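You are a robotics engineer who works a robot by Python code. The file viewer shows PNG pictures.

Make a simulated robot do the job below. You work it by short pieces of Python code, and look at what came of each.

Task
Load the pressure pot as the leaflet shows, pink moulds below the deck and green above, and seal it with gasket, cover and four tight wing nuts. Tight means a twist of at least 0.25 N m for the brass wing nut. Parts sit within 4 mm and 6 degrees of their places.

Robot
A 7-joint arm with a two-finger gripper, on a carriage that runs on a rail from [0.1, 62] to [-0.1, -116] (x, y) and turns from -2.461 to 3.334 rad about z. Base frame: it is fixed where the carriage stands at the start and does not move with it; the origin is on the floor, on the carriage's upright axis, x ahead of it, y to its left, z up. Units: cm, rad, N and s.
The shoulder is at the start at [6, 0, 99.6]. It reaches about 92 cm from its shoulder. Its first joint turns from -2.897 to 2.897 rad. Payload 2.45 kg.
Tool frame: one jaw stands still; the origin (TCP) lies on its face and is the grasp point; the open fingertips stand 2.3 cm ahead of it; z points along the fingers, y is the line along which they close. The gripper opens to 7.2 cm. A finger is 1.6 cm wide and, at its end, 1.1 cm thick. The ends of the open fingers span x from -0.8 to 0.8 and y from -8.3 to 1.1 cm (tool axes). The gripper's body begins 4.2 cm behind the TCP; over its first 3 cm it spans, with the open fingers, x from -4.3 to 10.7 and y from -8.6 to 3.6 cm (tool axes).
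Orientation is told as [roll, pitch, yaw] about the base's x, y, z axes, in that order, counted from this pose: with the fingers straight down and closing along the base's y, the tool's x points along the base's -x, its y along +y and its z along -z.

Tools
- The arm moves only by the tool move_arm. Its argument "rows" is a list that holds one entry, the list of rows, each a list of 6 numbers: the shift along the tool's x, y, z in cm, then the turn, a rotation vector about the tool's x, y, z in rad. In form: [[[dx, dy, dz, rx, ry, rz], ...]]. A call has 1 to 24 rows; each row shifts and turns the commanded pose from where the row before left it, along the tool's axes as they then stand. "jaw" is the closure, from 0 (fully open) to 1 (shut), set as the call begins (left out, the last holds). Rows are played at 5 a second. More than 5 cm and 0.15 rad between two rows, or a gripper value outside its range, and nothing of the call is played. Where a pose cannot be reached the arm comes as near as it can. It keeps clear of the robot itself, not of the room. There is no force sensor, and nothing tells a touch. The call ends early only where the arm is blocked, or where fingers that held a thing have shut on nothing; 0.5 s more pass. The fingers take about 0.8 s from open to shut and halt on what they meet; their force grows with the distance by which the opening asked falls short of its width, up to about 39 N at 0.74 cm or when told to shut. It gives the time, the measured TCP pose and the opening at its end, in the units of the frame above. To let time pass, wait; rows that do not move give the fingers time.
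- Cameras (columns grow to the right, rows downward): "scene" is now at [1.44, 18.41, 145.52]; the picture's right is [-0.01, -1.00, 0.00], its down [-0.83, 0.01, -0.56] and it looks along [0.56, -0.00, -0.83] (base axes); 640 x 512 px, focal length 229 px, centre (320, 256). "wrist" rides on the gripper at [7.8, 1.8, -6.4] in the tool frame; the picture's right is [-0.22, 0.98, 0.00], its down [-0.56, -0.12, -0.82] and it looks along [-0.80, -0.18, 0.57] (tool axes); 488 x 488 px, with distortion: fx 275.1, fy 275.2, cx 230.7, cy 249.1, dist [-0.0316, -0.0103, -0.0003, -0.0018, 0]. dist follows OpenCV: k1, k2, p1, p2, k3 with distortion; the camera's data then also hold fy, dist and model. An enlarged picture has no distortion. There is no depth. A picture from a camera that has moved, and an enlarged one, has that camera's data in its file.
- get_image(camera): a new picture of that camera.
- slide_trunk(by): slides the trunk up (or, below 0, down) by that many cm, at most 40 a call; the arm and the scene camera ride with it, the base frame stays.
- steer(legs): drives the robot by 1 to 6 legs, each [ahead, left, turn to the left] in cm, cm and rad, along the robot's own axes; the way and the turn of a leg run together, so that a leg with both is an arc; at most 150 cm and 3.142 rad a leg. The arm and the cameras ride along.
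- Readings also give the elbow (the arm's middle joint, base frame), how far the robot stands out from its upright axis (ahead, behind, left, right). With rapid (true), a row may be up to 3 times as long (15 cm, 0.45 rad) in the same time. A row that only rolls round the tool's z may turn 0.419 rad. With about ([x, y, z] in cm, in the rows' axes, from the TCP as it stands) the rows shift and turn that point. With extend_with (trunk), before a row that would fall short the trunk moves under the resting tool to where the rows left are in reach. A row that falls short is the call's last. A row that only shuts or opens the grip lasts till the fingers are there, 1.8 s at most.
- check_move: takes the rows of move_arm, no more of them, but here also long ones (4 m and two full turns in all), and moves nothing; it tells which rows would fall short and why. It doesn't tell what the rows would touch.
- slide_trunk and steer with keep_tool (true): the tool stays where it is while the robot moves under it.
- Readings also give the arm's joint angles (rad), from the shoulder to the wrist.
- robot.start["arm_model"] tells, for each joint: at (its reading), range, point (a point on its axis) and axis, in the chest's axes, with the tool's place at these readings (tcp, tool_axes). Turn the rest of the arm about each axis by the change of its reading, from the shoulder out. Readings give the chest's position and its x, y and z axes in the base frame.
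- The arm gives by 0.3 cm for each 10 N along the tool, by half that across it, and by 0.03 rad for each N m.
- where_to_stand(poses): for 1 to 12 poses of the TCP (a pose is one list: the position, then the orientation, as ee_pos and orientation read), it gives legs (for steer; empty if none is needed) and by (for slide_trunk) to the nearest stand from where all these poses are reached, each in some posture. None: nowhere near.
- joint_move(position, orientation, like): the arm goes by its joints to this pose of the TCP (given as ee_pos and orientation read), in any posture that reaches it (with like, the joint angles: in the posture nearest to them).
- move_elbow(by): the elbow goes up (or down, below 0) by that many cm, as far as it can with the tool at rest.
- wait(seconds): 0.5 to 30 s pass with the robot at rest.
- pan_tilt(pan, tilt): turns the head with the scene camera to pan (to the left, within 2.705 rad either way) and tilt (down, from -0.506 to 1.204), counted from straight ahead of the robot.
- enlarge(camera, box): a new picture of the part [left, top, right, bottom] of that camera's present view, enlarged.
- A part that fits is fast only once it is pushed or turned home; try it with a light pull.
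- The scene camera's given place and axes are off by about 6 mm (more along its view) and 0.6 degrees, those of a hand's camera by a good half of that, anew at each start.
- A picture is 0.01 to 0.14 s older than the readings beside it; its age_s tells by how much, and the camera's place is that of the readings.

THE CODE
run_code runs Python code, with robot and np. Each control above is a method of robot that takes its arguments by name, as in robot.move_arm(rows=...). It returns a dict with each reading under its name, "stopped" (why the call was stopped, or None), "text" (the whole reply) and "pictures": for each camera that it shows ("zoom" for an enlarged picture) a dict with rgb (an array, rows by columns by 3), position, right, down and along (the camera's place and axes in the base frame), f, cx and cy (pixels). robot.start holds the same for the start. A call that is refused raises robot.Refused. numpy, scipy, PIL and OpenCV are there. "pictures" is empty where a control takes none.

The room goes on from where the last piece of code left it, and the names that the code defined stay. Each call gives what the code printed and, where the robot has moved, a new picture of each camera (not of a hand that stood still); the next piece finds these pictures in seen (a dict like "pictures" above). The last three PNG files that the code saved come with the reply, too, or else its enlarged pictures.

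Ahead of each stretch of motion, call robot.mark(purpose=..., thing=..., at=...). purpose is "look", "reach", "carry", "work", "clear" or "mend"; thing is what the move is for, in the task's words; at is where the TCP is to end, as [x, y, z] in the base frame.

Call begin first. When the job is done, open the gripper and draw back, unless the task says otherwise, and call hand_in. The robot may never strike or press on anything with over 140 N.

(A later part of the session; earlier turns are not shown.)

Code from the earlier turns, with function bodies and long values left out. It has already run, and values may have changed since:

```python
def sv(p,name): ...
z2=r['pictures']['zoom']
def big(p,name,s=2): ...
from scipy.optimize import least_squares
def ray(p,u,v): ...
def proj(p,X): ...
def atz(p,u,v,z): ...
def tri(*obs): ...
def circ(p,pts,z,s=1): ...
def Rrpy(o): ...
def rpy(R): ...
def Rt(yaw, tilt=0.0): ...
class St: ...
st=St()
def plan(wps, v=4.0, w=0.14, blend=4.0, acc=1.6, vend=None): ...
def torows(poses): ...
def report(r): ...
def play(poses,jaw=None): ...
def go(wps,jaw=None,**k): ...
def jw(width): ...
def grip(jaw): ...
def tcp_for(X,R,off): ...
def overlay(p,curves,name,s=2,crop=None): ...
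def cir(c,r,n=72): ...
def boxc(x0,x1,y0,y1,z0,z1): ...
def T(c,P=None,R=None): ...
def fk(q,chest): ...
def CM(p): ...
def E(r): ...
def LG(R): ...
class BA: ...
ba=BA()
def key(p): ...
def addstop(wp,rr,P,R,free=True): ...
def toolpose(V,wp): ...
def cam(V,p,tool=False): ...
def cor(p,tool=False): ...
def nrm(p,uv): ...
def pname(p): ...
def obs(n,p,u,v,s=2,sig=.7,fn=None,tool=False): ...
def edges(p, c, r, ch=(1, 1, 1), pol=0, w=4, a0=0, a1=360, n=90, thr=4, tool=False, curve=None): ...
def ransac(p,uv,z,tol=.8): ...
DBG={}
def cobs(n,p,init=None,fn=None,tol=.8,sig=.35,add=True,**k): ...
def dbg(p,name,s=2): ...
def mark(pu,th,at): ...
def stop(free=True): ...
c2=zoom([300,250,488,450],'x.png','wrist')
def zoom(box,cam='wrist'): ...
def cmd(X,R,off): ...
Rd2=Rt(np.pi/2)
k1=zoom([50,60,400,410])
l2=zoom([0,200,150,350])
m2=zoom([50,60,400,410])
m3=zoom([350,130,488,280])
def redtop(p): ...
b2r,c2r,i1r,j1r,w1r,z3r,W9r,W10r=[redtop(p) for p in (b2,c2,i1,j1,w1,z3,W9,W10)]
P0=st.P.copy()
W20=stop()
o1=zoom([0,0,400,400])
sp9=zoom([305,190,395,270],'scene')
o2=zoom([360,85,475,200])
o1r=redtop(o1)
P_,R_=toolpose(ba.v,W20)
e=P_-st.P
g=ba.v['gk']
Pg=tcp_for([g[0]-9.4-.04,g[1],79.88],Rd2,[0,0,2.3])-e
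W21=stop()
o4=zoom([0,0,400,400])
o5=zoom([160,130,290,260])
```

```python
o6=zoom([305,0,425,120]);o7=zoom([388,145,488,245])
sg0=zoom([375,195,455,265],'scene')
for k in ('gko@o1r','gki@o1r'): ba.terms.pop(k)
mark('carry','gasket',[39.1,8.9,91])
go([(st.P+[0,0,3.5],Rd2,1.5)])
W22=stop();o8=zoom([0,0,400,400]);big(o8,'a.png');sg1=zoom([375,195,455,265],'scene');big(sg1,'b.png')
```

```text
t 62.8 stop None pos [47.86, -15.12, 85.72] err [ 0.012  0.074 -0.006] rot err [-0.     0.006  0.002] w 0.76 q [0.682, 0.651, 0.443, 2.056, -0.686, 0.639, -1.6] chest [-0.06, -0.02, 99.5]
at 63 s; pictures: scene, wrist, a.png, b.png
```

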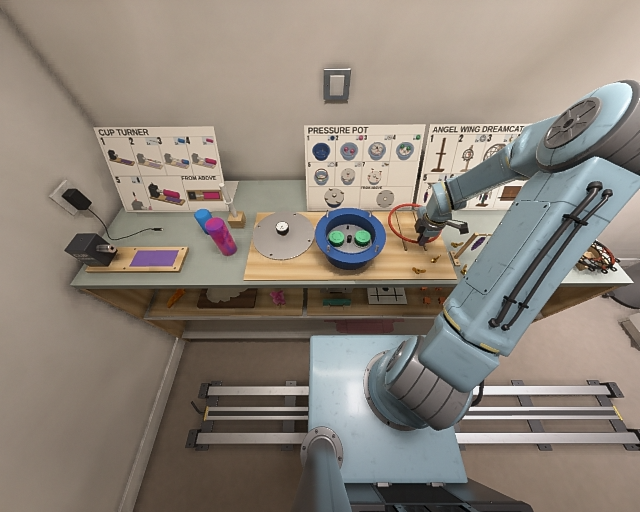

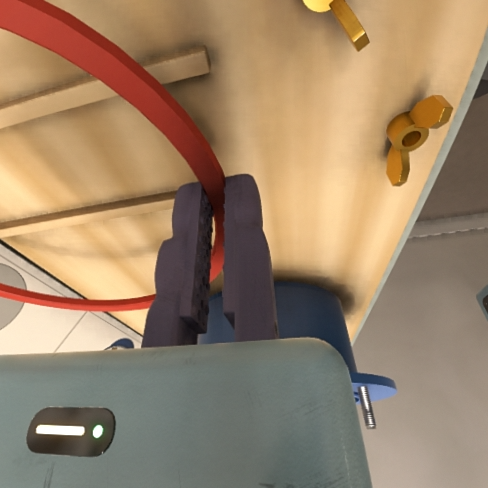

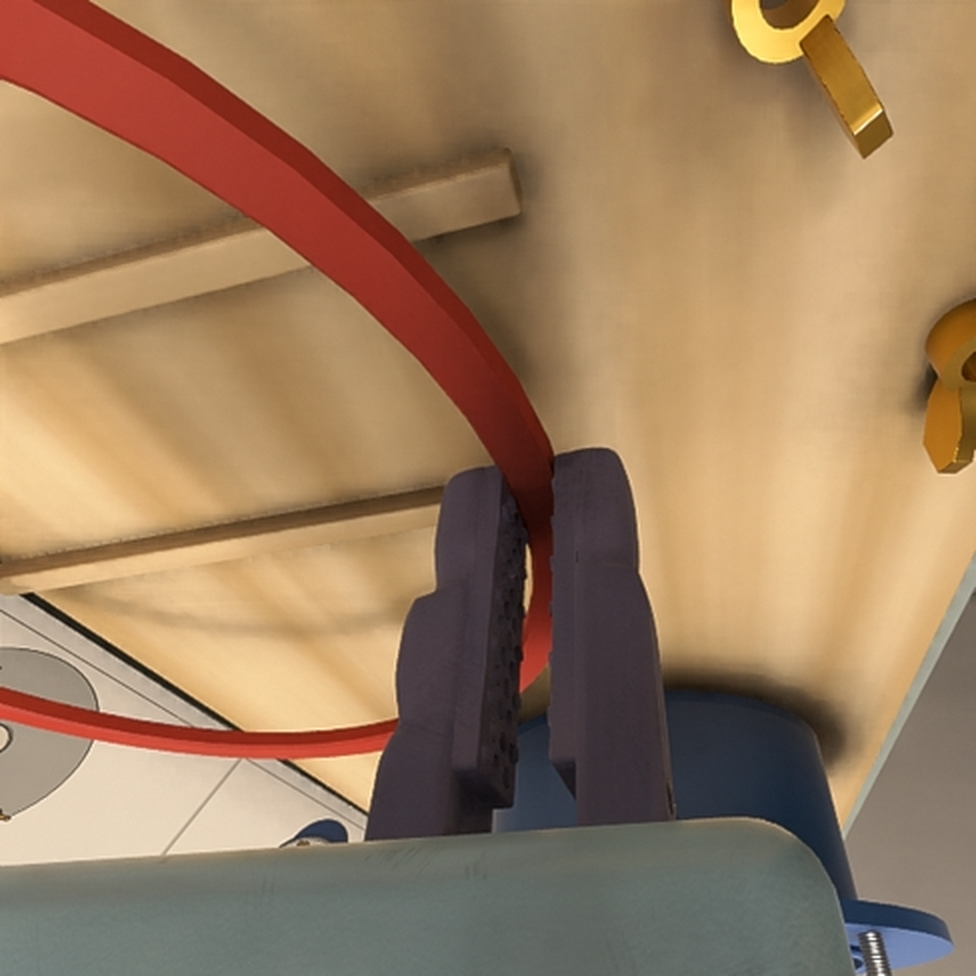

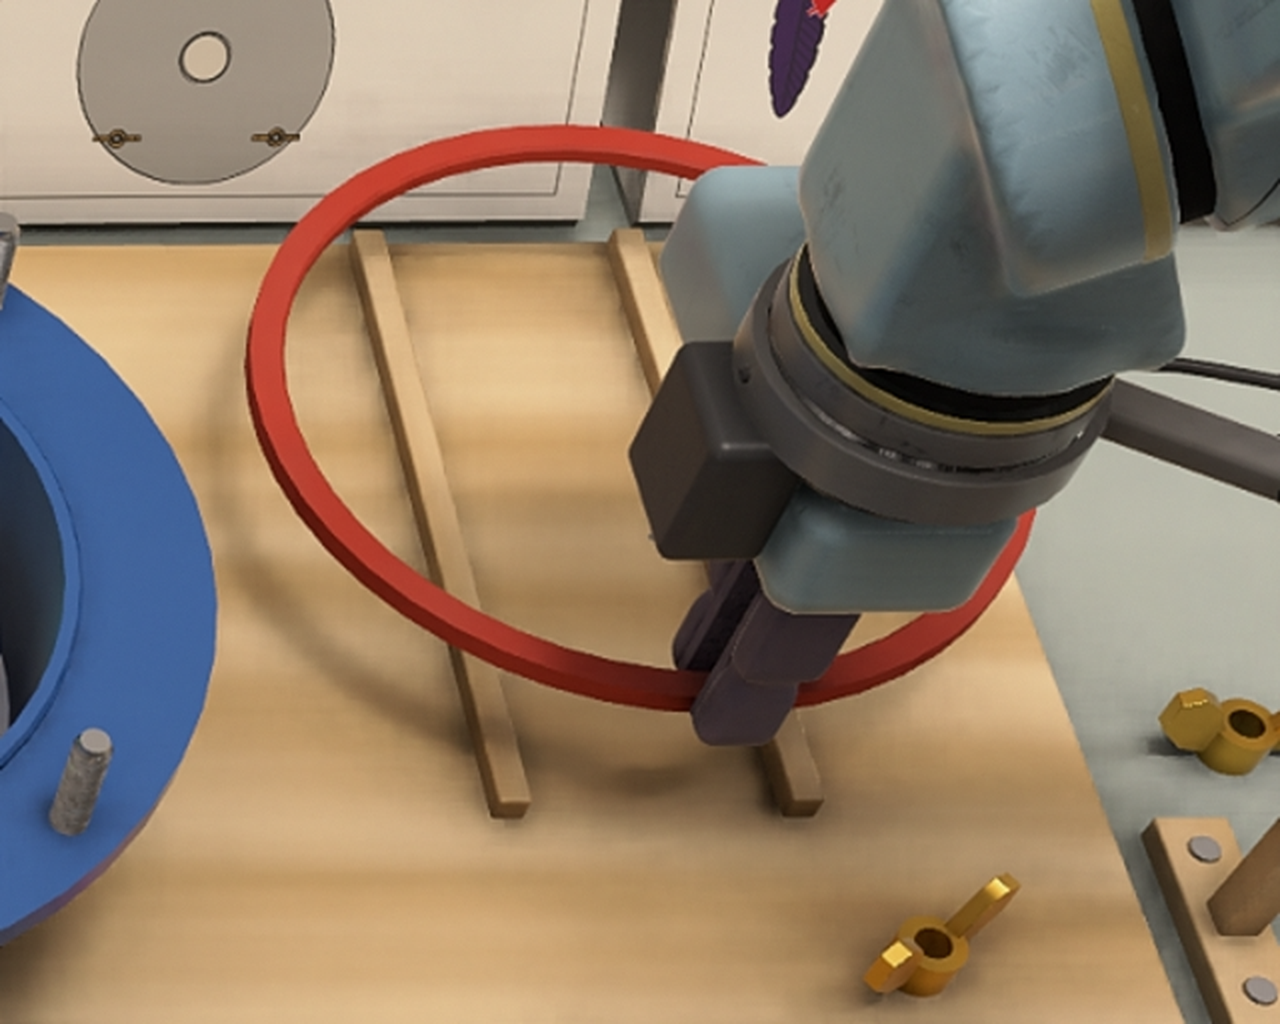

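```python
def ringfit(p,c,z,show=True):
    pr=redtop(p);q=cor(p);c=np.array(c,float)
    for it in range(3):
        A=[];Rr=[];U=[]
        for r_,pol in ((9.385,-1),(8.485,1)):
            uv=edges(pr,np.r_[c,z],r_,pol=pol,w=8 if it==0 else 4,n=240,thr=6);U+=list(uv)
            A+=[atz(q,u,v,z)[:2] for u,v in uv];Rr+=[r_]*len(uv)
        A=np.array(A);Rr=np.array(Rr)
        s=least_squares(lambda x:np.linalg.norm(A-x,axis=1)-Rr,c,loss='cauchy',f_scale=.04);c=s.x
    DBG[id(p)]={'g':np.array(U)[np.abs(s.fun)<.08]}
    if show: print(c,len(A),np.median(np.abs(s.fun)).round(3))
    return c
ba.solve()
P_,R_=toolpose(ba.v,W21)
ca=ringfit(o4,ba.v['gk'][:2],80.32);cb=ringfit(sg0,ba.v['gk'][:2],80.32)
hk=R_.T@(np.r_[(ca+cb)/2,80.32]-P_);print(hk)
P_,R_=toolpose(ba.v,W22);X=P_+R_@hk;print(X);ringfit(o8,X[:2],X[2]);ringfit(sg1,X[:2],X[2])
C0=ba.v['rim'][:2]
Pp=cmd(np.r_[C0,89.1],Rd2,hk)
mark('carry','gasket',Pp)
go([(np.r_[st.P[:2]+[-1.5,0],Pp[2]+6],Rd2),(Pp+[0,0,6],Rd2),(Pp+[0,0,3.1],Rd2,1.5)],v=3,acc=1.,blend=2)
W23=stop();q1=zoom([0,0,400,400]);big(q1,'a.png');sq1=zoom([305,190,395,275],'scene');big(sq1,'b.png')
```

```text
large residuals {'T8': 2.6, 'T11': 2.1, 'T13': 2.8, 'T14': 2.3, 'T18': 2.8, 'gko@b2r': 2.5}
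[ 57.216 -15.419] 176 0.038
[ 57.097 -15.389] 269 0.033
[ 0.109 -9.235  1.808]
[ 57.145 -15.303  83.878]
[ 57.169 -15.351] 133 0.018
[ 57.004 -15.255] 243 0.022
t 66.5 stop None pos [39.13, 8.95, 93.9] err [-0.067 -0.073 -0.148] rot err [ 0.    -0.001  0.004] w 0.76 q [0.302, 0.319, 0.663, 2.334, -0.532, 0.675, -1.108] chest [-0.06, -0.01, 99.51]
at 67 s; pictures: scene, wrist, a.png, b.png
```

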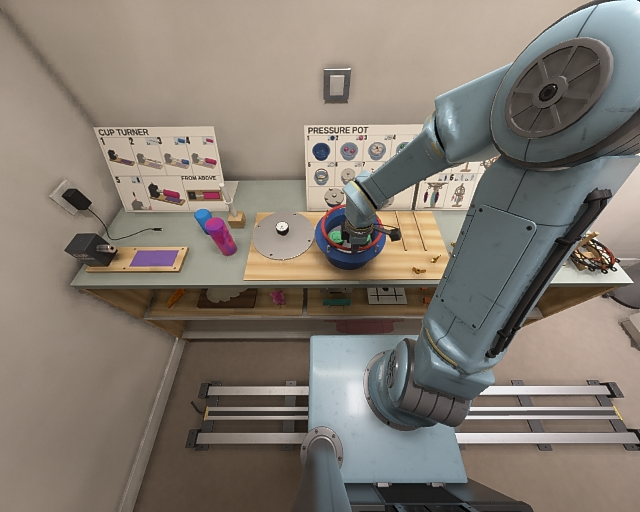

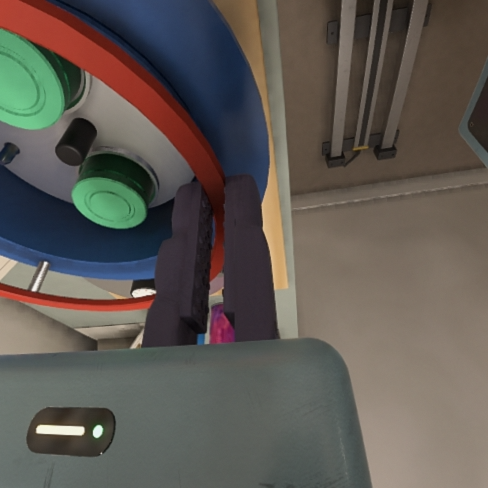

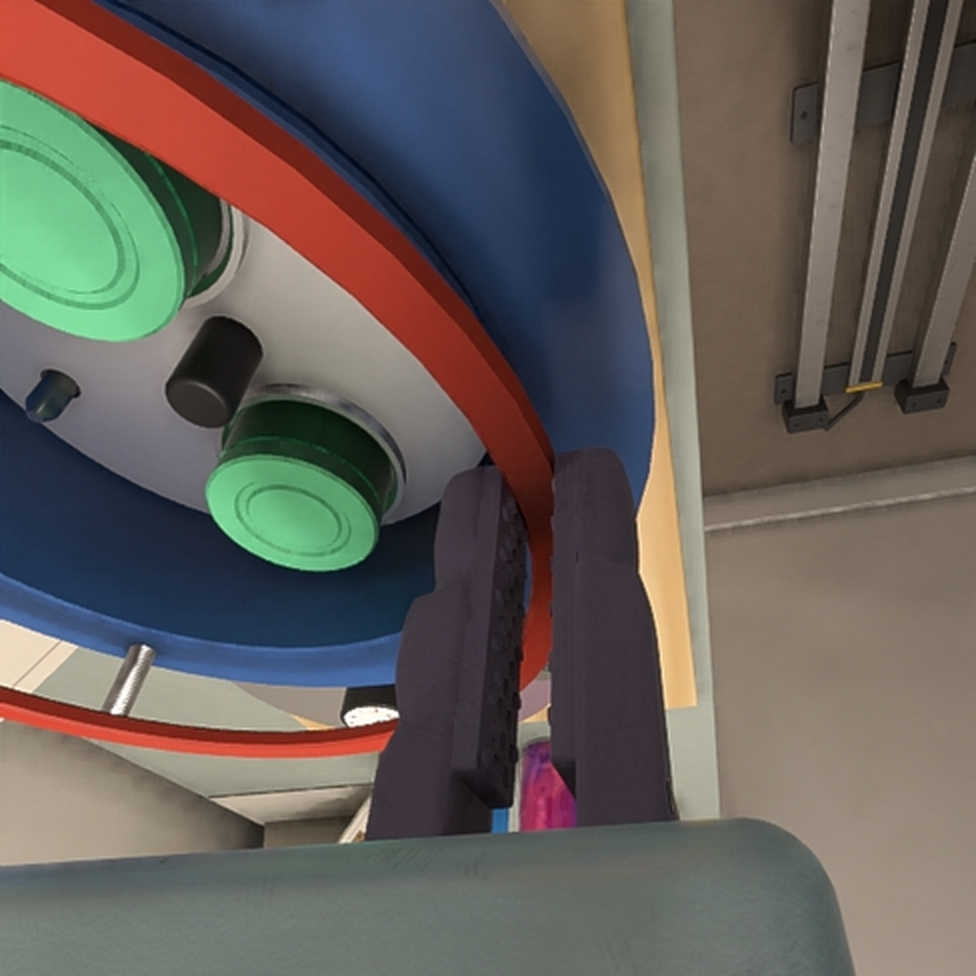

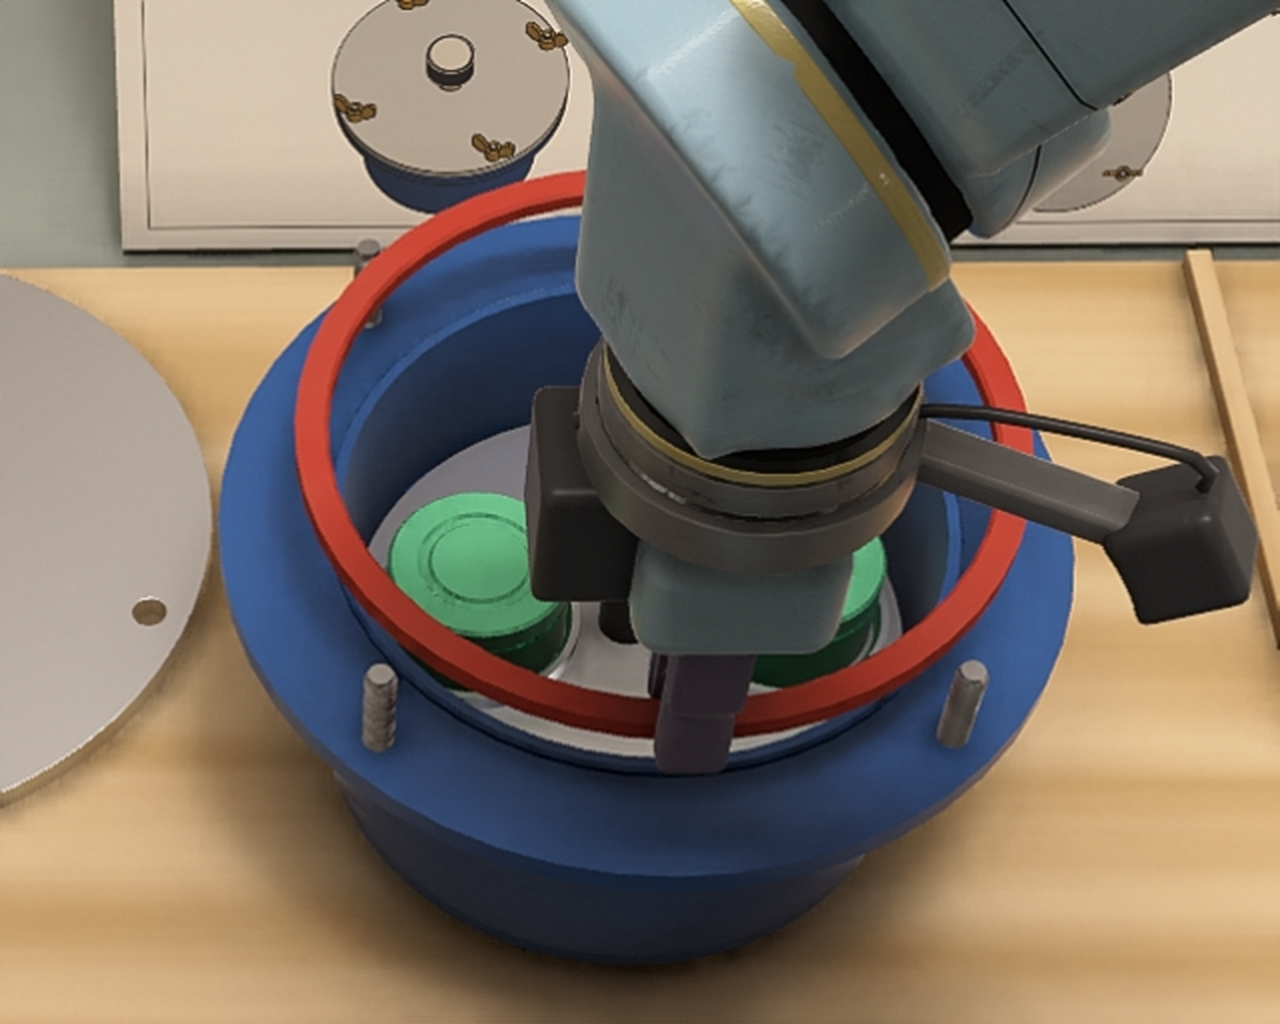

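```python
def fixfit(p,c,r,ch=(1,1,1),pol=1,w=4,thr=2,a0=0,a1=360,name='f'):
    q=cor(p);c=np.array(c,float)
    for it in range(2):
        uv=edges(p,c,r,ch=ch,pol=pol,w=w,n=240,thr=thr,a0=a0,a1=a1);A=np.array([atz(q,u,v,c[2])[:2] for u,v in uv])
        s=least_squares(lambda x:np.linalg.norm(A-x,axis=1)-r,c[:2],loss='cauchy',f_scale=.02);c[:2]=s.x
    DBG.setdefault(id(p),{})[name]=uv[np.abs(s.fun)<.05];print(name,c[:2],len(A),(np.abs(s.fun)<.05).sum());return c[:2]
obs('pinF',q1,35,415);cobs('rim',q1,pol=1,w=5,thr=2,a0=0,a1=110);ba.solve()
P_,R_=toolpose(ba.v,W23);X=P_+R_@hk;print(X,P_-st.P);ba.show('rim')
a=ringfit(q1,X[:2],X[2]);b=ringfit(sq1,X[:2],X[2]);c=fixfit(sq1,ba.v['rim'][:3],7.985,pol=0,w=3)
print([atz(cor(sq1),u/2,v/2,ba.v['stNRt'][2]) for u,v in [(381,673),(973,670),(368,248)]]);ba.show('stNLt','stNRt','stFLt')
dbg(q1,'a.png');dbg(sq1,'b.png')
```

```text
rim q1 72 / 73 [48.503  8.909] 7.974
large residuals {'T8': 2.5, 'T13': 2.8, 'T14': 2.3, 'T16': 2.1, 'T18': 2.7, 'gko@b2r': 2.5, 'T23': 2.3}
[48.374  8.836 92.124] [-0.06  -0.113 -0.119]
rim [48.511  8.882 88.714  7.983] +- [0.014 0.016 0.044 0.009]
[48.405  8.728] 169 0.028
[48.308  8.832] 306 0.037
f [48.511  8.902] 159 127
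[array([41.348, 16.11 , 91.232]), array([41.312,  1.755, 91.232]), array([55.665, 16.12 , 91.232])]
stNLt [41.332 16.117 91.199] +- [0.022 0.034 0.044]
stNRt [41.299  1.72  91.232] +- [0.02  0.021 0.044]
stFLt [55.748 16.069 91.205] +- [0.025 0.023 0.048]
at 67 s; pictures: a.png, b.png
```

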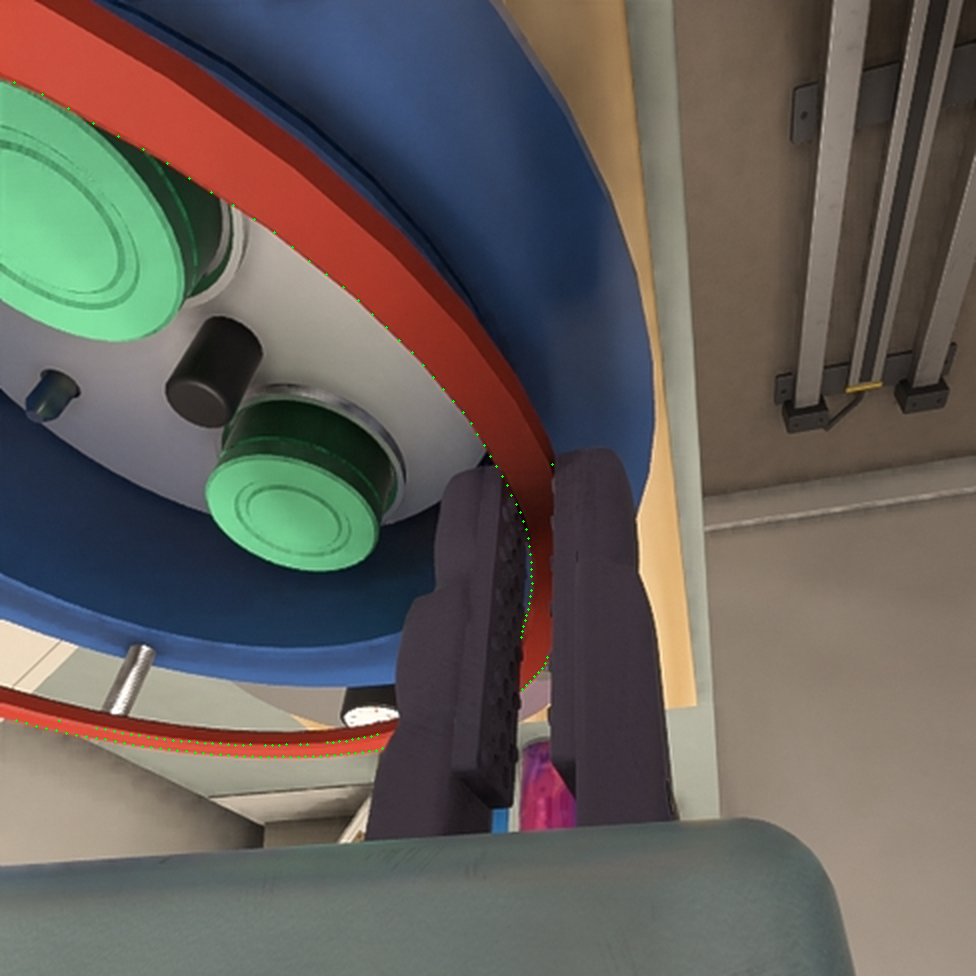

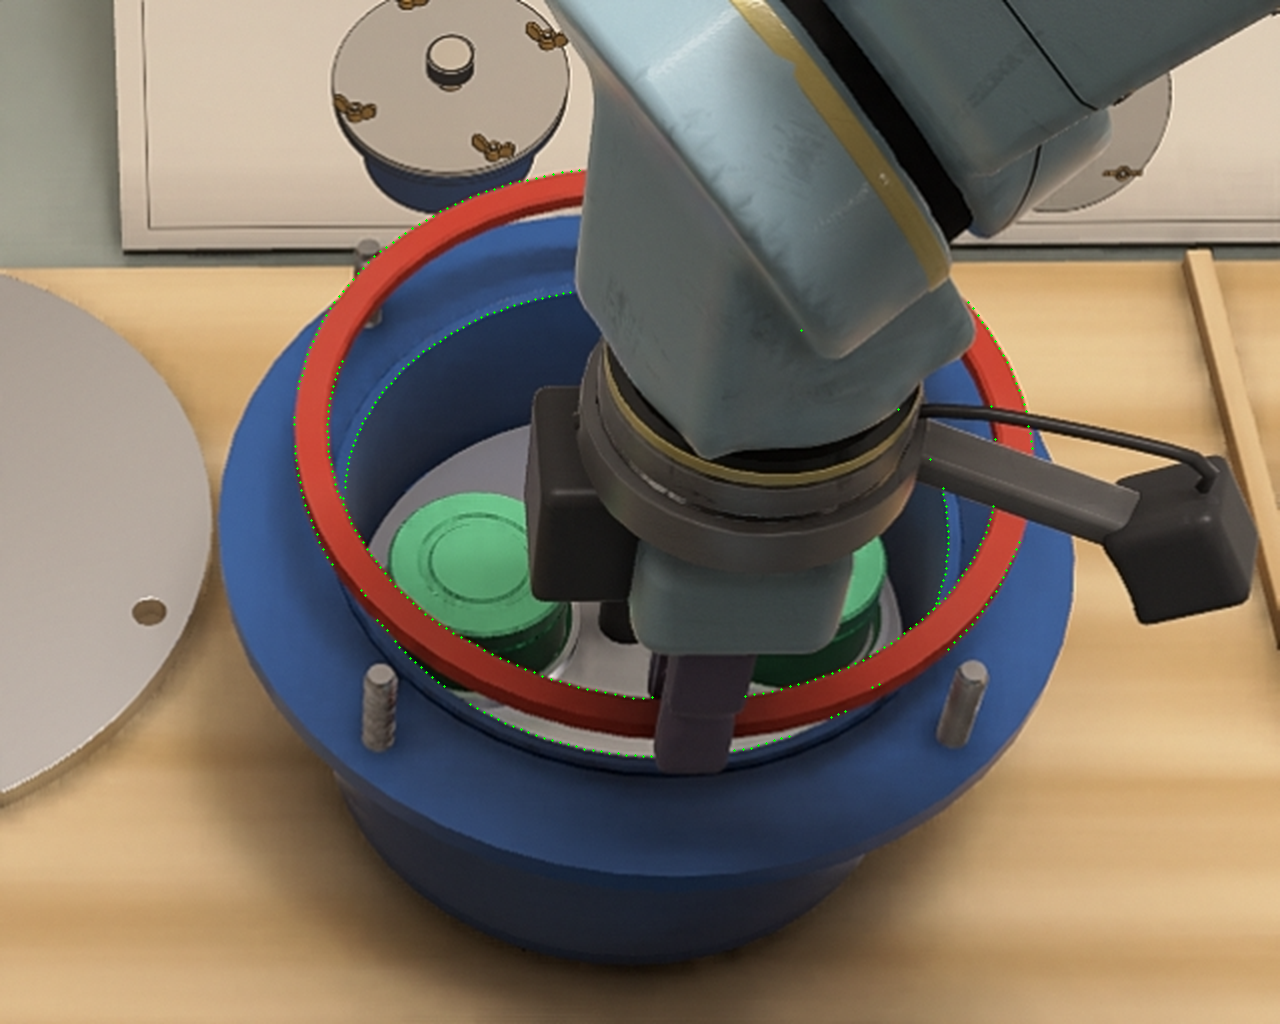

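```python
go([(st.P+[.12,.08,-.4],Rd2,.6),(st.P+[.12,.08,-2.58],Rd2,1.)],blend=.2)
W24=stop();q2=zoom([0,0,400,400]);sq2=zoom([305,190,395,275],'scene')
cobs('rim',q2,pol=1,w=5,thr=2,a0=0,a1=110);ba.solve()
P_,R_=toolpose(ba.v,W24);X=P_+R_@hk;print(X,P_-st.P)
big(q2,'a.png');big(sq2,'b.png')
```

```text
t 67.8 stop None pos [39.27, 9.01, 91.43] err [-0.047 -0.093 -0.038] rot err [ 0.003 -0.002  0.002] w 0.76 q [0.239, 0.38, 0.599, 2.354, -0.593, 0.59, -1.005] chest [-0.08, -0.02, 99.51]
rim q2 66 / 66 [48.515  8.952] 8.111
large residuals {'T8': 2.5, 'T13': 2.8, 'T14': 2.4, 'T16': 2.1, 'T18': 2.7, 'gko@b2r': 2.5, 'T23': 2.3}
[48.597  8.91  89.557] [ 0.04  -0.116 -0.123]
at 68 s; pictures: scene, wrist, a.png, b.png
```

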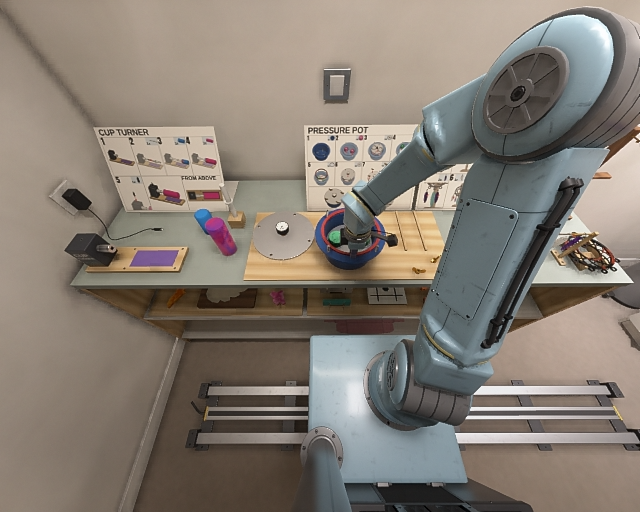

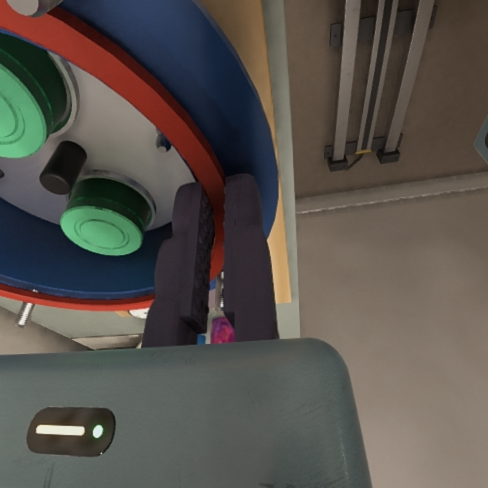

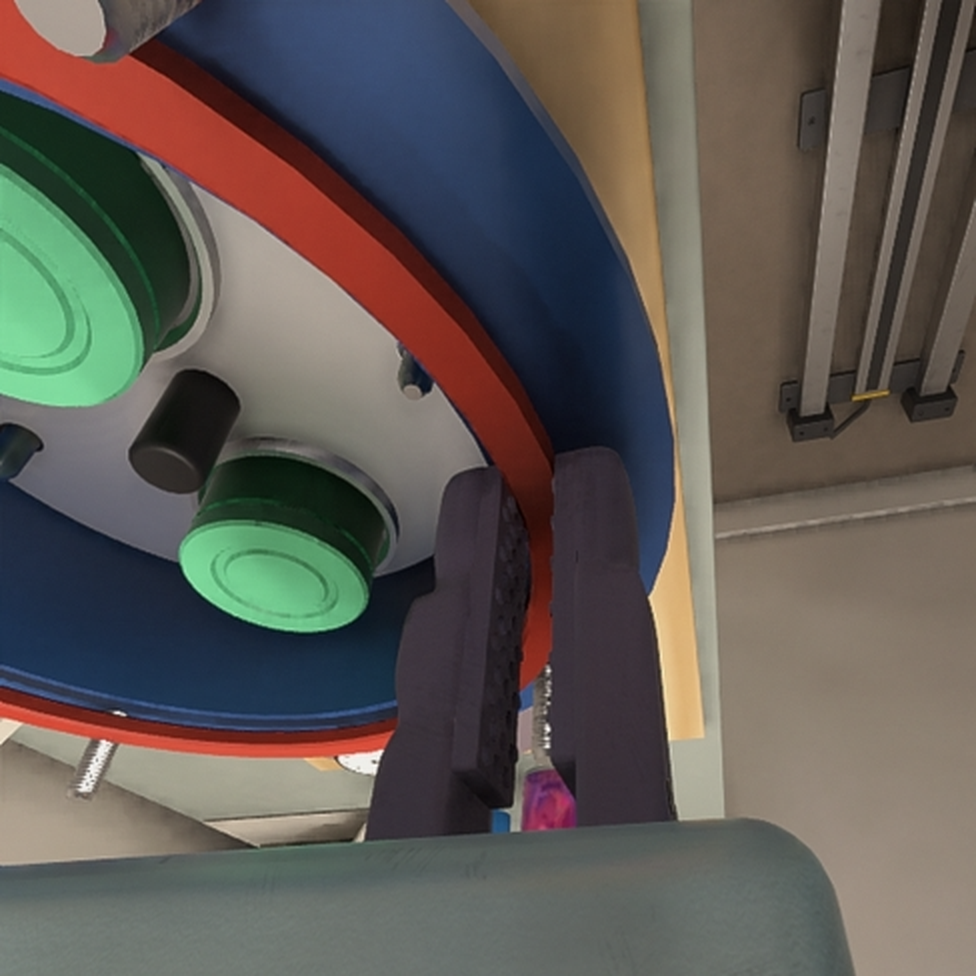

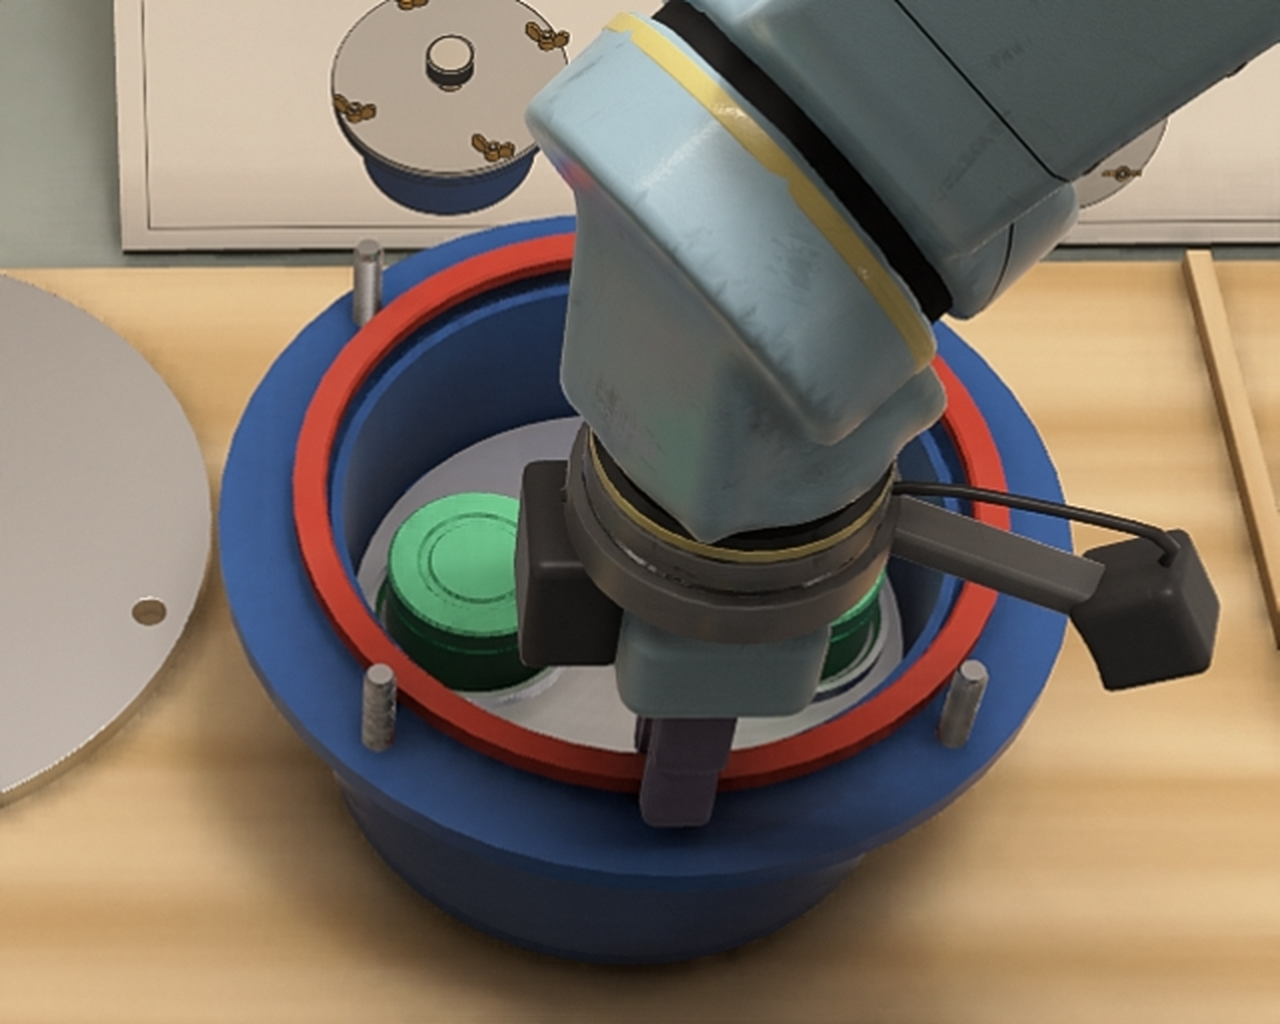

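```python
obs('pinN',q2,414,393);obs('stFLt',q2,80,796)
cobs('rimn',q2,fn=lambda V:V['rim'],ch=(1,1,0),pol=-1,w=4,thr=4,a0=180,a1=215)
ba.solve()
P_,R_=toolpose(ba.v,W24);X=P_+R_@hk;print(X,P_-st.P);ba.show('rim')
for dz in (0,-.1):
    a=ringfit(q2,X[:2],X[2]+dz);b=ringfit(sq2,X[:2],X[2]+dz)
c=fixfit(sq2,ba.v['rim'][:3],7.985,pol=1,w=3,a0=-100,a1=100)
print([atz(cor(sq2),u/2,v/2,ba.v['stNRt'][2]) for u,v in [(381,673),(973,670),(368,248)]])
print('fingertip z',(P_+R_@[0,0,2.3])[2])
```

```text
rimn q2 71 / 72 [48.518  8.925] 7.943
large residuals {'T8': 2.6, 'T11': 2.1, 'T13': 2.8, 'T14': 2.5, 'T18': 2.9, 'gko@b2r': 2.5, 'T23': 2.3}
[48.556  8.859 89.586] [-0.002 -0.166 -0.097]
rim [48.513  8.888 88.737  7.98 ] +- [0.014 0.016 0.043 0.009]
[48.634  8.802] 188 0.05
[48.507  8.872] 289 0.03
[48.623  8.957] 180 0.073
[48.576  8.857] 294 0.028
f [48.524  8.9  ] 138 118
[array([41.354, 16.112, 91.244]), array([41.319,  1.749, 91.244]), array([55.681, 16.118, 91.244])]
fingertip z 89.07122938938627
at 68 s; pictures: none, as the robot has not moved
```

```python
go([(st.P+[-.07,.03,-.1],Rd2,.2),(st.P+[-.07,.03,-.34],Rd2,.2)],blend=.05)
W25=stop(False);q3=zoom([0,0,400,400]);sq3=zoom([305,190,395,275],'scene')
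cobs('rimn',q3,fn=lambda V:V['rim'],ch=(1,1,0),pol=-1,w=6,thr=4,a0=180,a1=215);cobs('rim',q3,pol=1,w=4,thr=2,a0=0,a1=110);ba.solve()
P_,R_=toolpose(ba.v,W25);X=P_+R_@hk;print(X,P_-st.P)
a=ringfit(q3,X[:2],X[2]-.04);b=ringfit(sq3,X[:2],X[2]-.08)
big(q3,'a.png');big(sq3,'b.png')
```

```text
t 68.5 stop None pos [39.28, 9.04, 91.04] err [ 0.033 -0.093 -0.088] rot err [ 0.003 -0.002  0.002] w 0.76 q [0.23, 0.386, 0.592, 2.356, -0.6, 0.581, -0.993] chest [-0.06, -0.02, 99.51]
rimn q3 67 / 79 [48.289  8.858] 7.81
rim q3 66 / 66 [48.398  8.907] 7.952
large residuals {'T8': 2.5, 'T11': 2.2, 'T13': 2.7, 'T14': 2.4, 'T16': 2.1, 'T18': 2.8, 'gko@b2r': 2.5, 'T23': 2.2, 'T25': 2.6}
[48.569  8.863 89.3  ] [ 0.084 -0.19  -0.031]
[48.648  8.88 ] 185 0.033
[48.581  8.904] 296 0.027
at 69 s; pictures: scene, wrist, a.png, b.png
```

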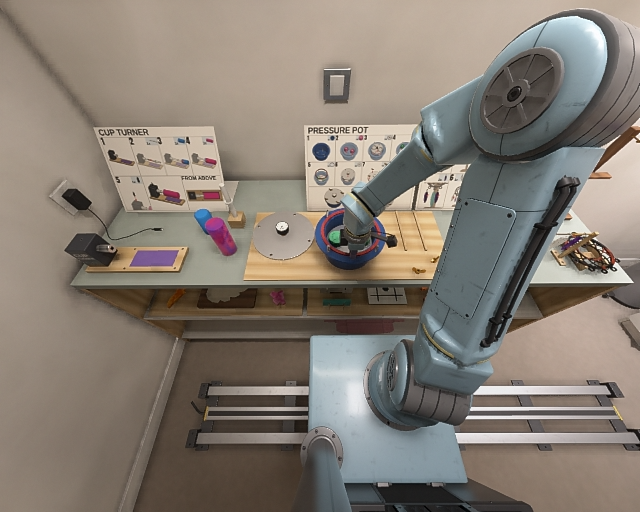

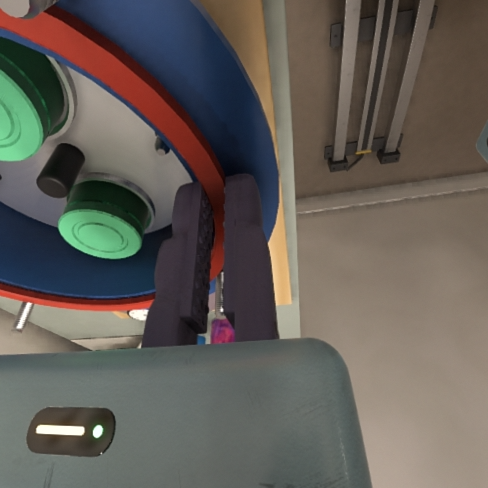

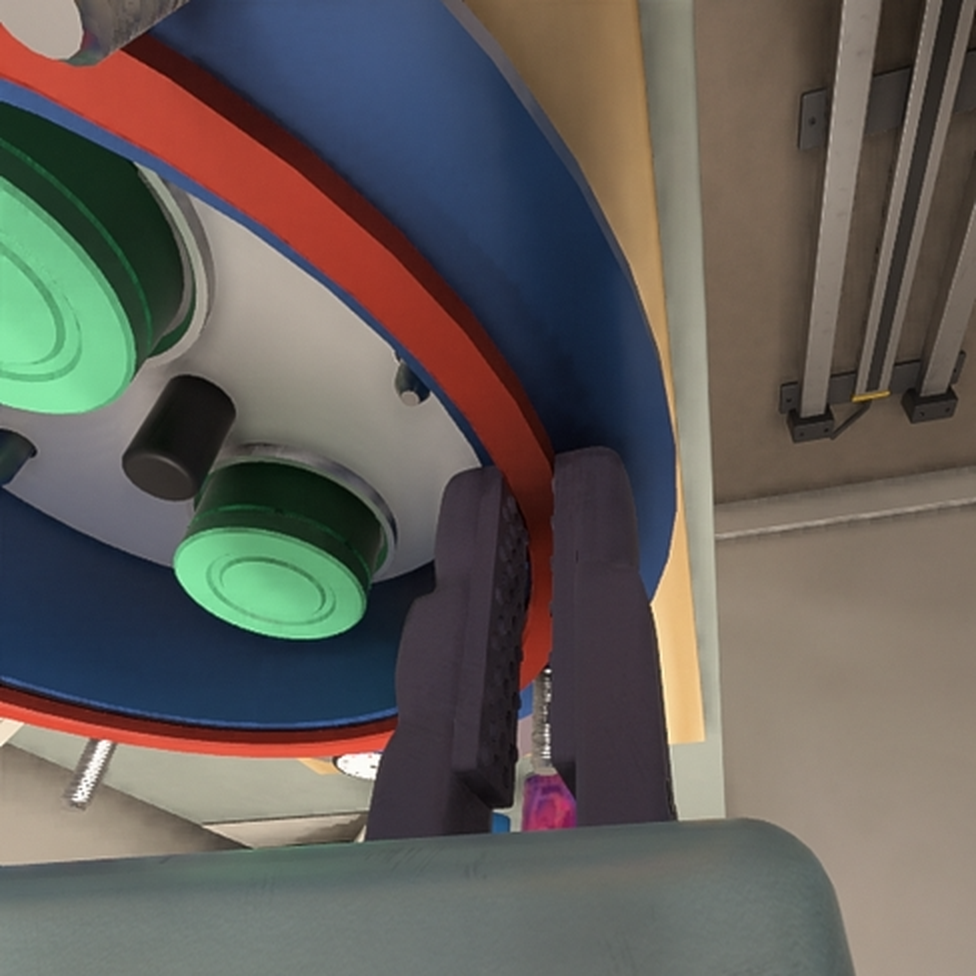

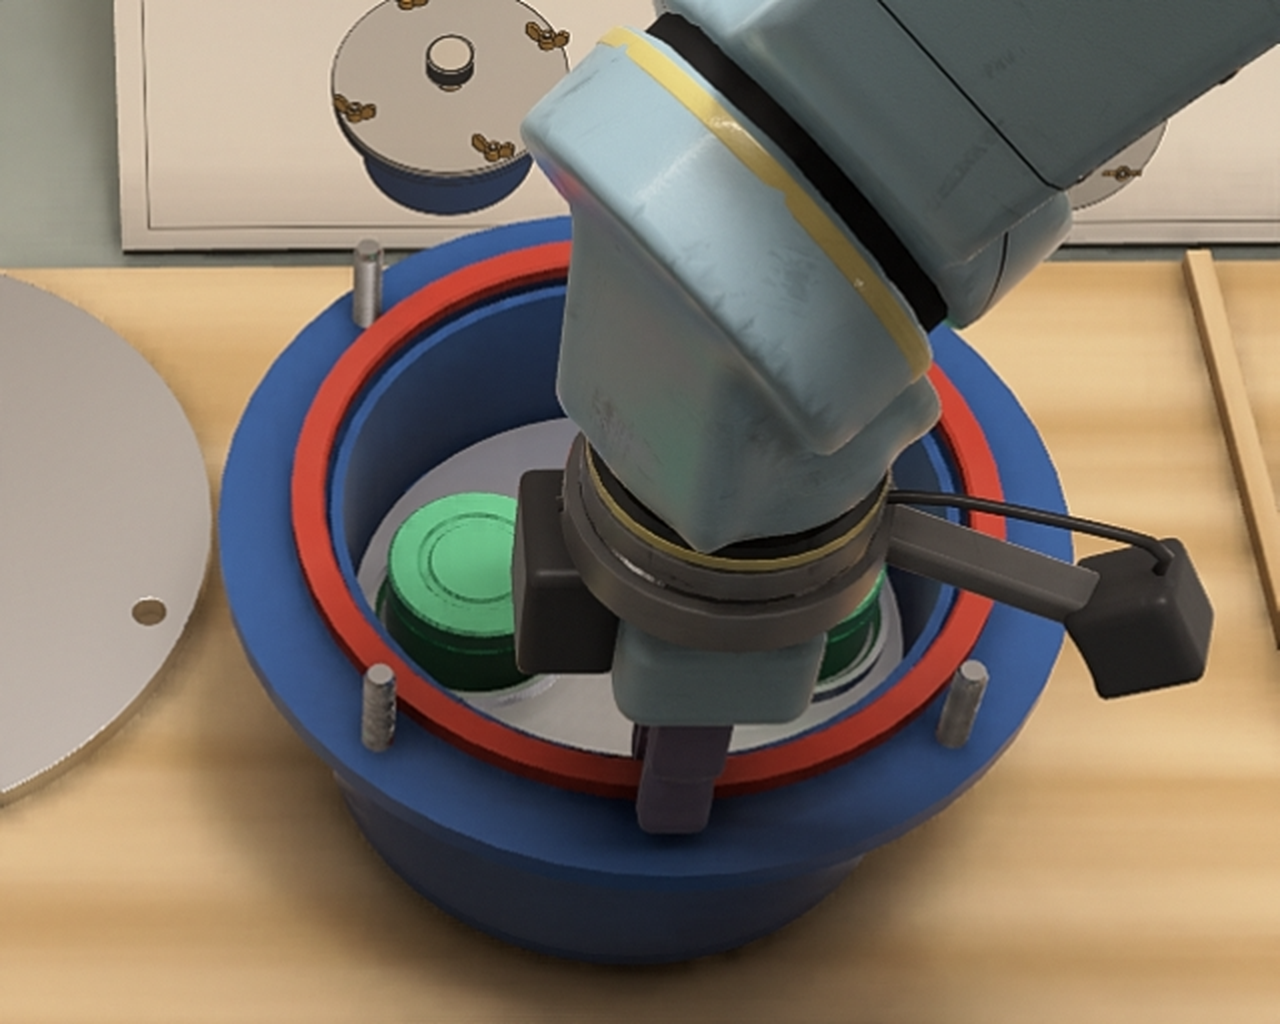

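```python
ba.terms.pop('rimn@q3')
mark('clear','gasket',st.P+[-.3,0,5]);grip(jw(2.0))
W26=robot.get_image(camera='wrist')['pictures']['wrist'];addstop(W26,st.last,st.P,st.R,False);q4=zoom([0,0,400,400]);sq4=zoom([305,190,395,275],'scene')
b=ringfit(sq4,X[:2],89.135);c=fixfit(sq4,ba.v['rim'][:3],7.985,pol=1,w=3,a0=-100,a1=100)
big(q4,'a.png');big(sq4,'b.png')
```

```text
t 69.3 stop None pos [39.26, 9.05, 91.04] err [ 0.013 -0.083 -0.088] rot err [ 0.003 -0.002  0.002] w 2.05 q [0.23, 0.387, 0.592, 2.356, -0.6, 0.581, -0.993] chest [-0.07, -0.02, 99.51]
[48.474  8.921] 339 0.052
f [48.525  8.899] 137 132
at 69 s; pictures: scene, wrist, a.png, b.png
```

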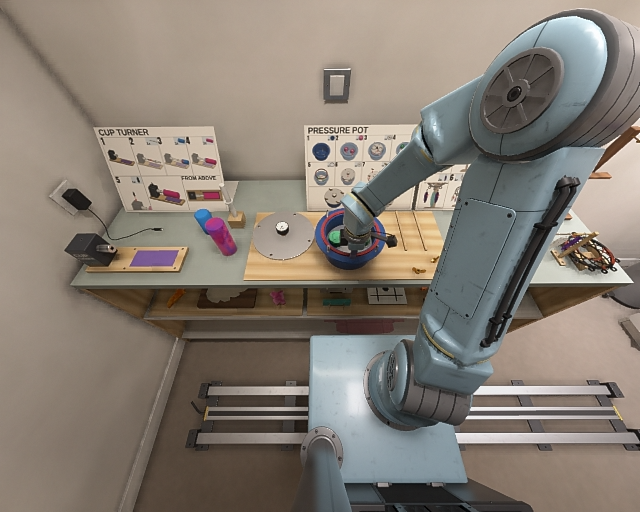

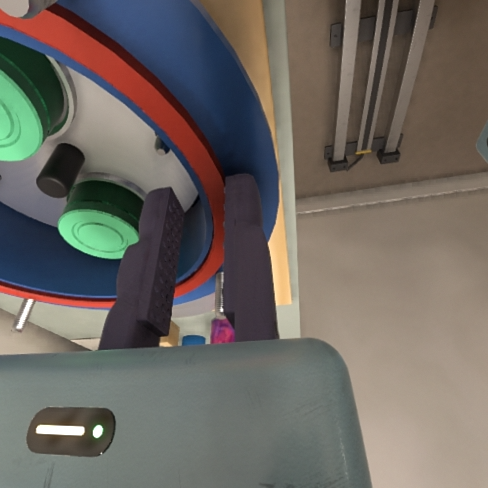

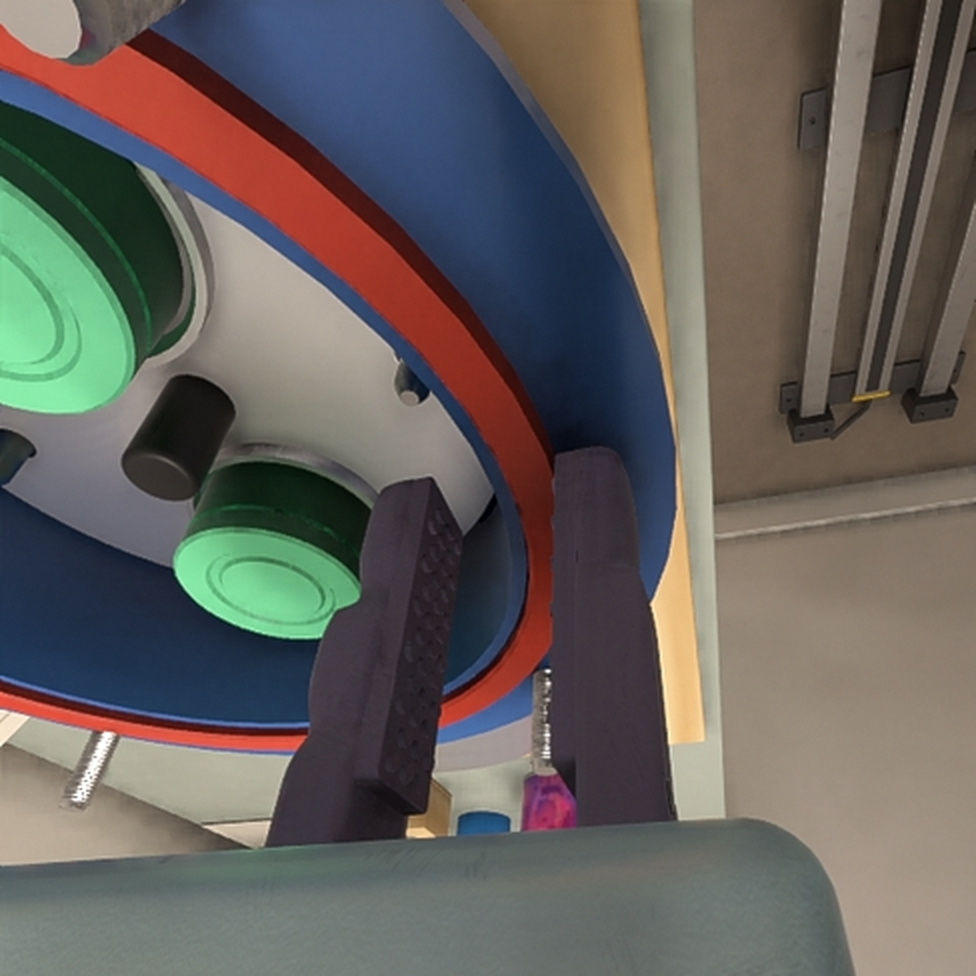

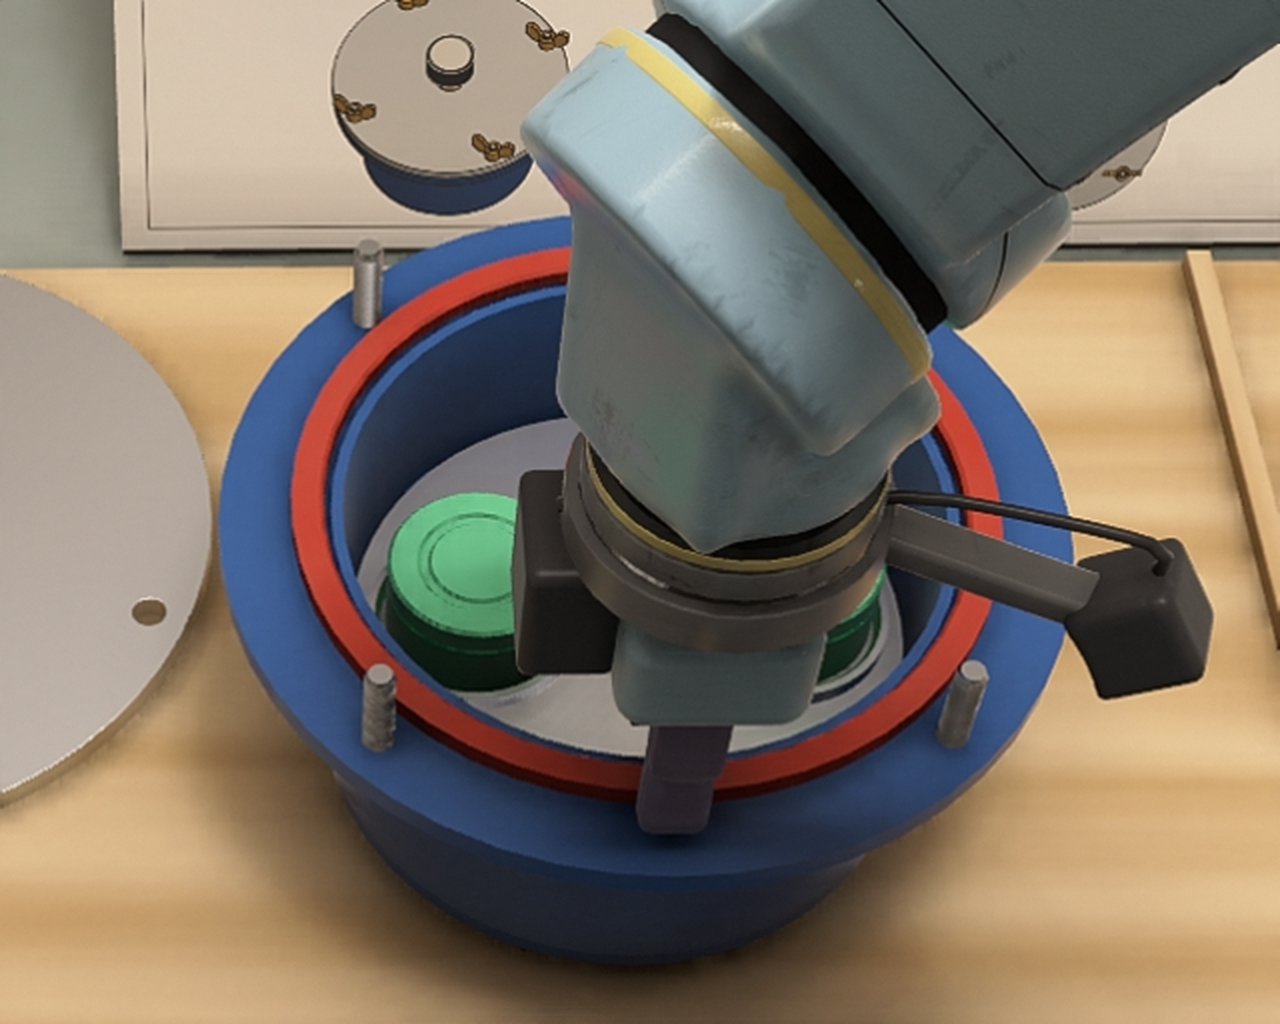

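```python
obs('pinN',q3,410,398);obs('stFLt',q3,75,805);ba.solve()
g=ba.v['rim'];overlay(cor(q4),[cir(g[:3]+[0,0,.4],8.49,200),cir(g[:3]+[0,0,.4],9.39,200),cir(g[:3],7.99,200)],'a.png')
ba.show('ch1','ch2','ch3','ch4')
H=np.array([ba.v['ch%d'%i] for i in (1,2,3,4)]);CC=H.mean(0);angs=np.arctan2(*(H-CC)[:,1::-1].T);print(CC,np.degrees(angs),np.linalg.norm(H-CC,axis=1))
o,d=ray(cor(z2),224.5,169);print(o+d*(CC[0]-o[0])/d[0]);print(tri((cor(z2),224.5,169),(cor(k1),441/2,658/2)))
zt_=(o+d*(CC[0]-o[0])/d[0])[2]
overlay(cor(l2),[cir([*CC[:2],zt_],2.2),cir([*CC[:2],zt_-2.4],2.2),cir([*CC[:2],CC[2]],.9)],'b.png')
qt=cor(W26,tool=True);print(proj(qt,[[0,8,4.7],[0,-12.4,4.7],[-10.2,-2.2,4.7],[-2.2,-2.2,.2]]))
```

```text
large residuals {'T8': 2.5, 'T11': 2.2, 'T13': 2.7, 'T14': 2.4, 'T16': 2.1, 'T18': 2.6, 'gko@b2r': 2.5, 'T23': 2.1, 'T25': 2.7}
ch1 [65.259 28.583 79.774] +- [0.087 0.059 0.057]
ch2 [59.069 41.574 79.775] +- [0.058 0.036 0.056]
ch3 [46.03  35.549 79.773] +- [0.031 0.032 0.05 ]
ch4 [52.136 22.508 79.774] +- [0.07  0.051 0.057]
[55.624 32.053 79.774] [ -19.808   70.106  159.979 -110.071] [10.242 10.125 10.21  10.163]
[55.624 32.043 83.827]
(array([55.65, 32.05, 83.79]), [0.0, 0.0])
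[[416.503 120.357]
 [  7.671 199.198]
 [230.568 271.642]
 [190.037 269.488]]
at 69 s; pictures: a.png, b.png
```

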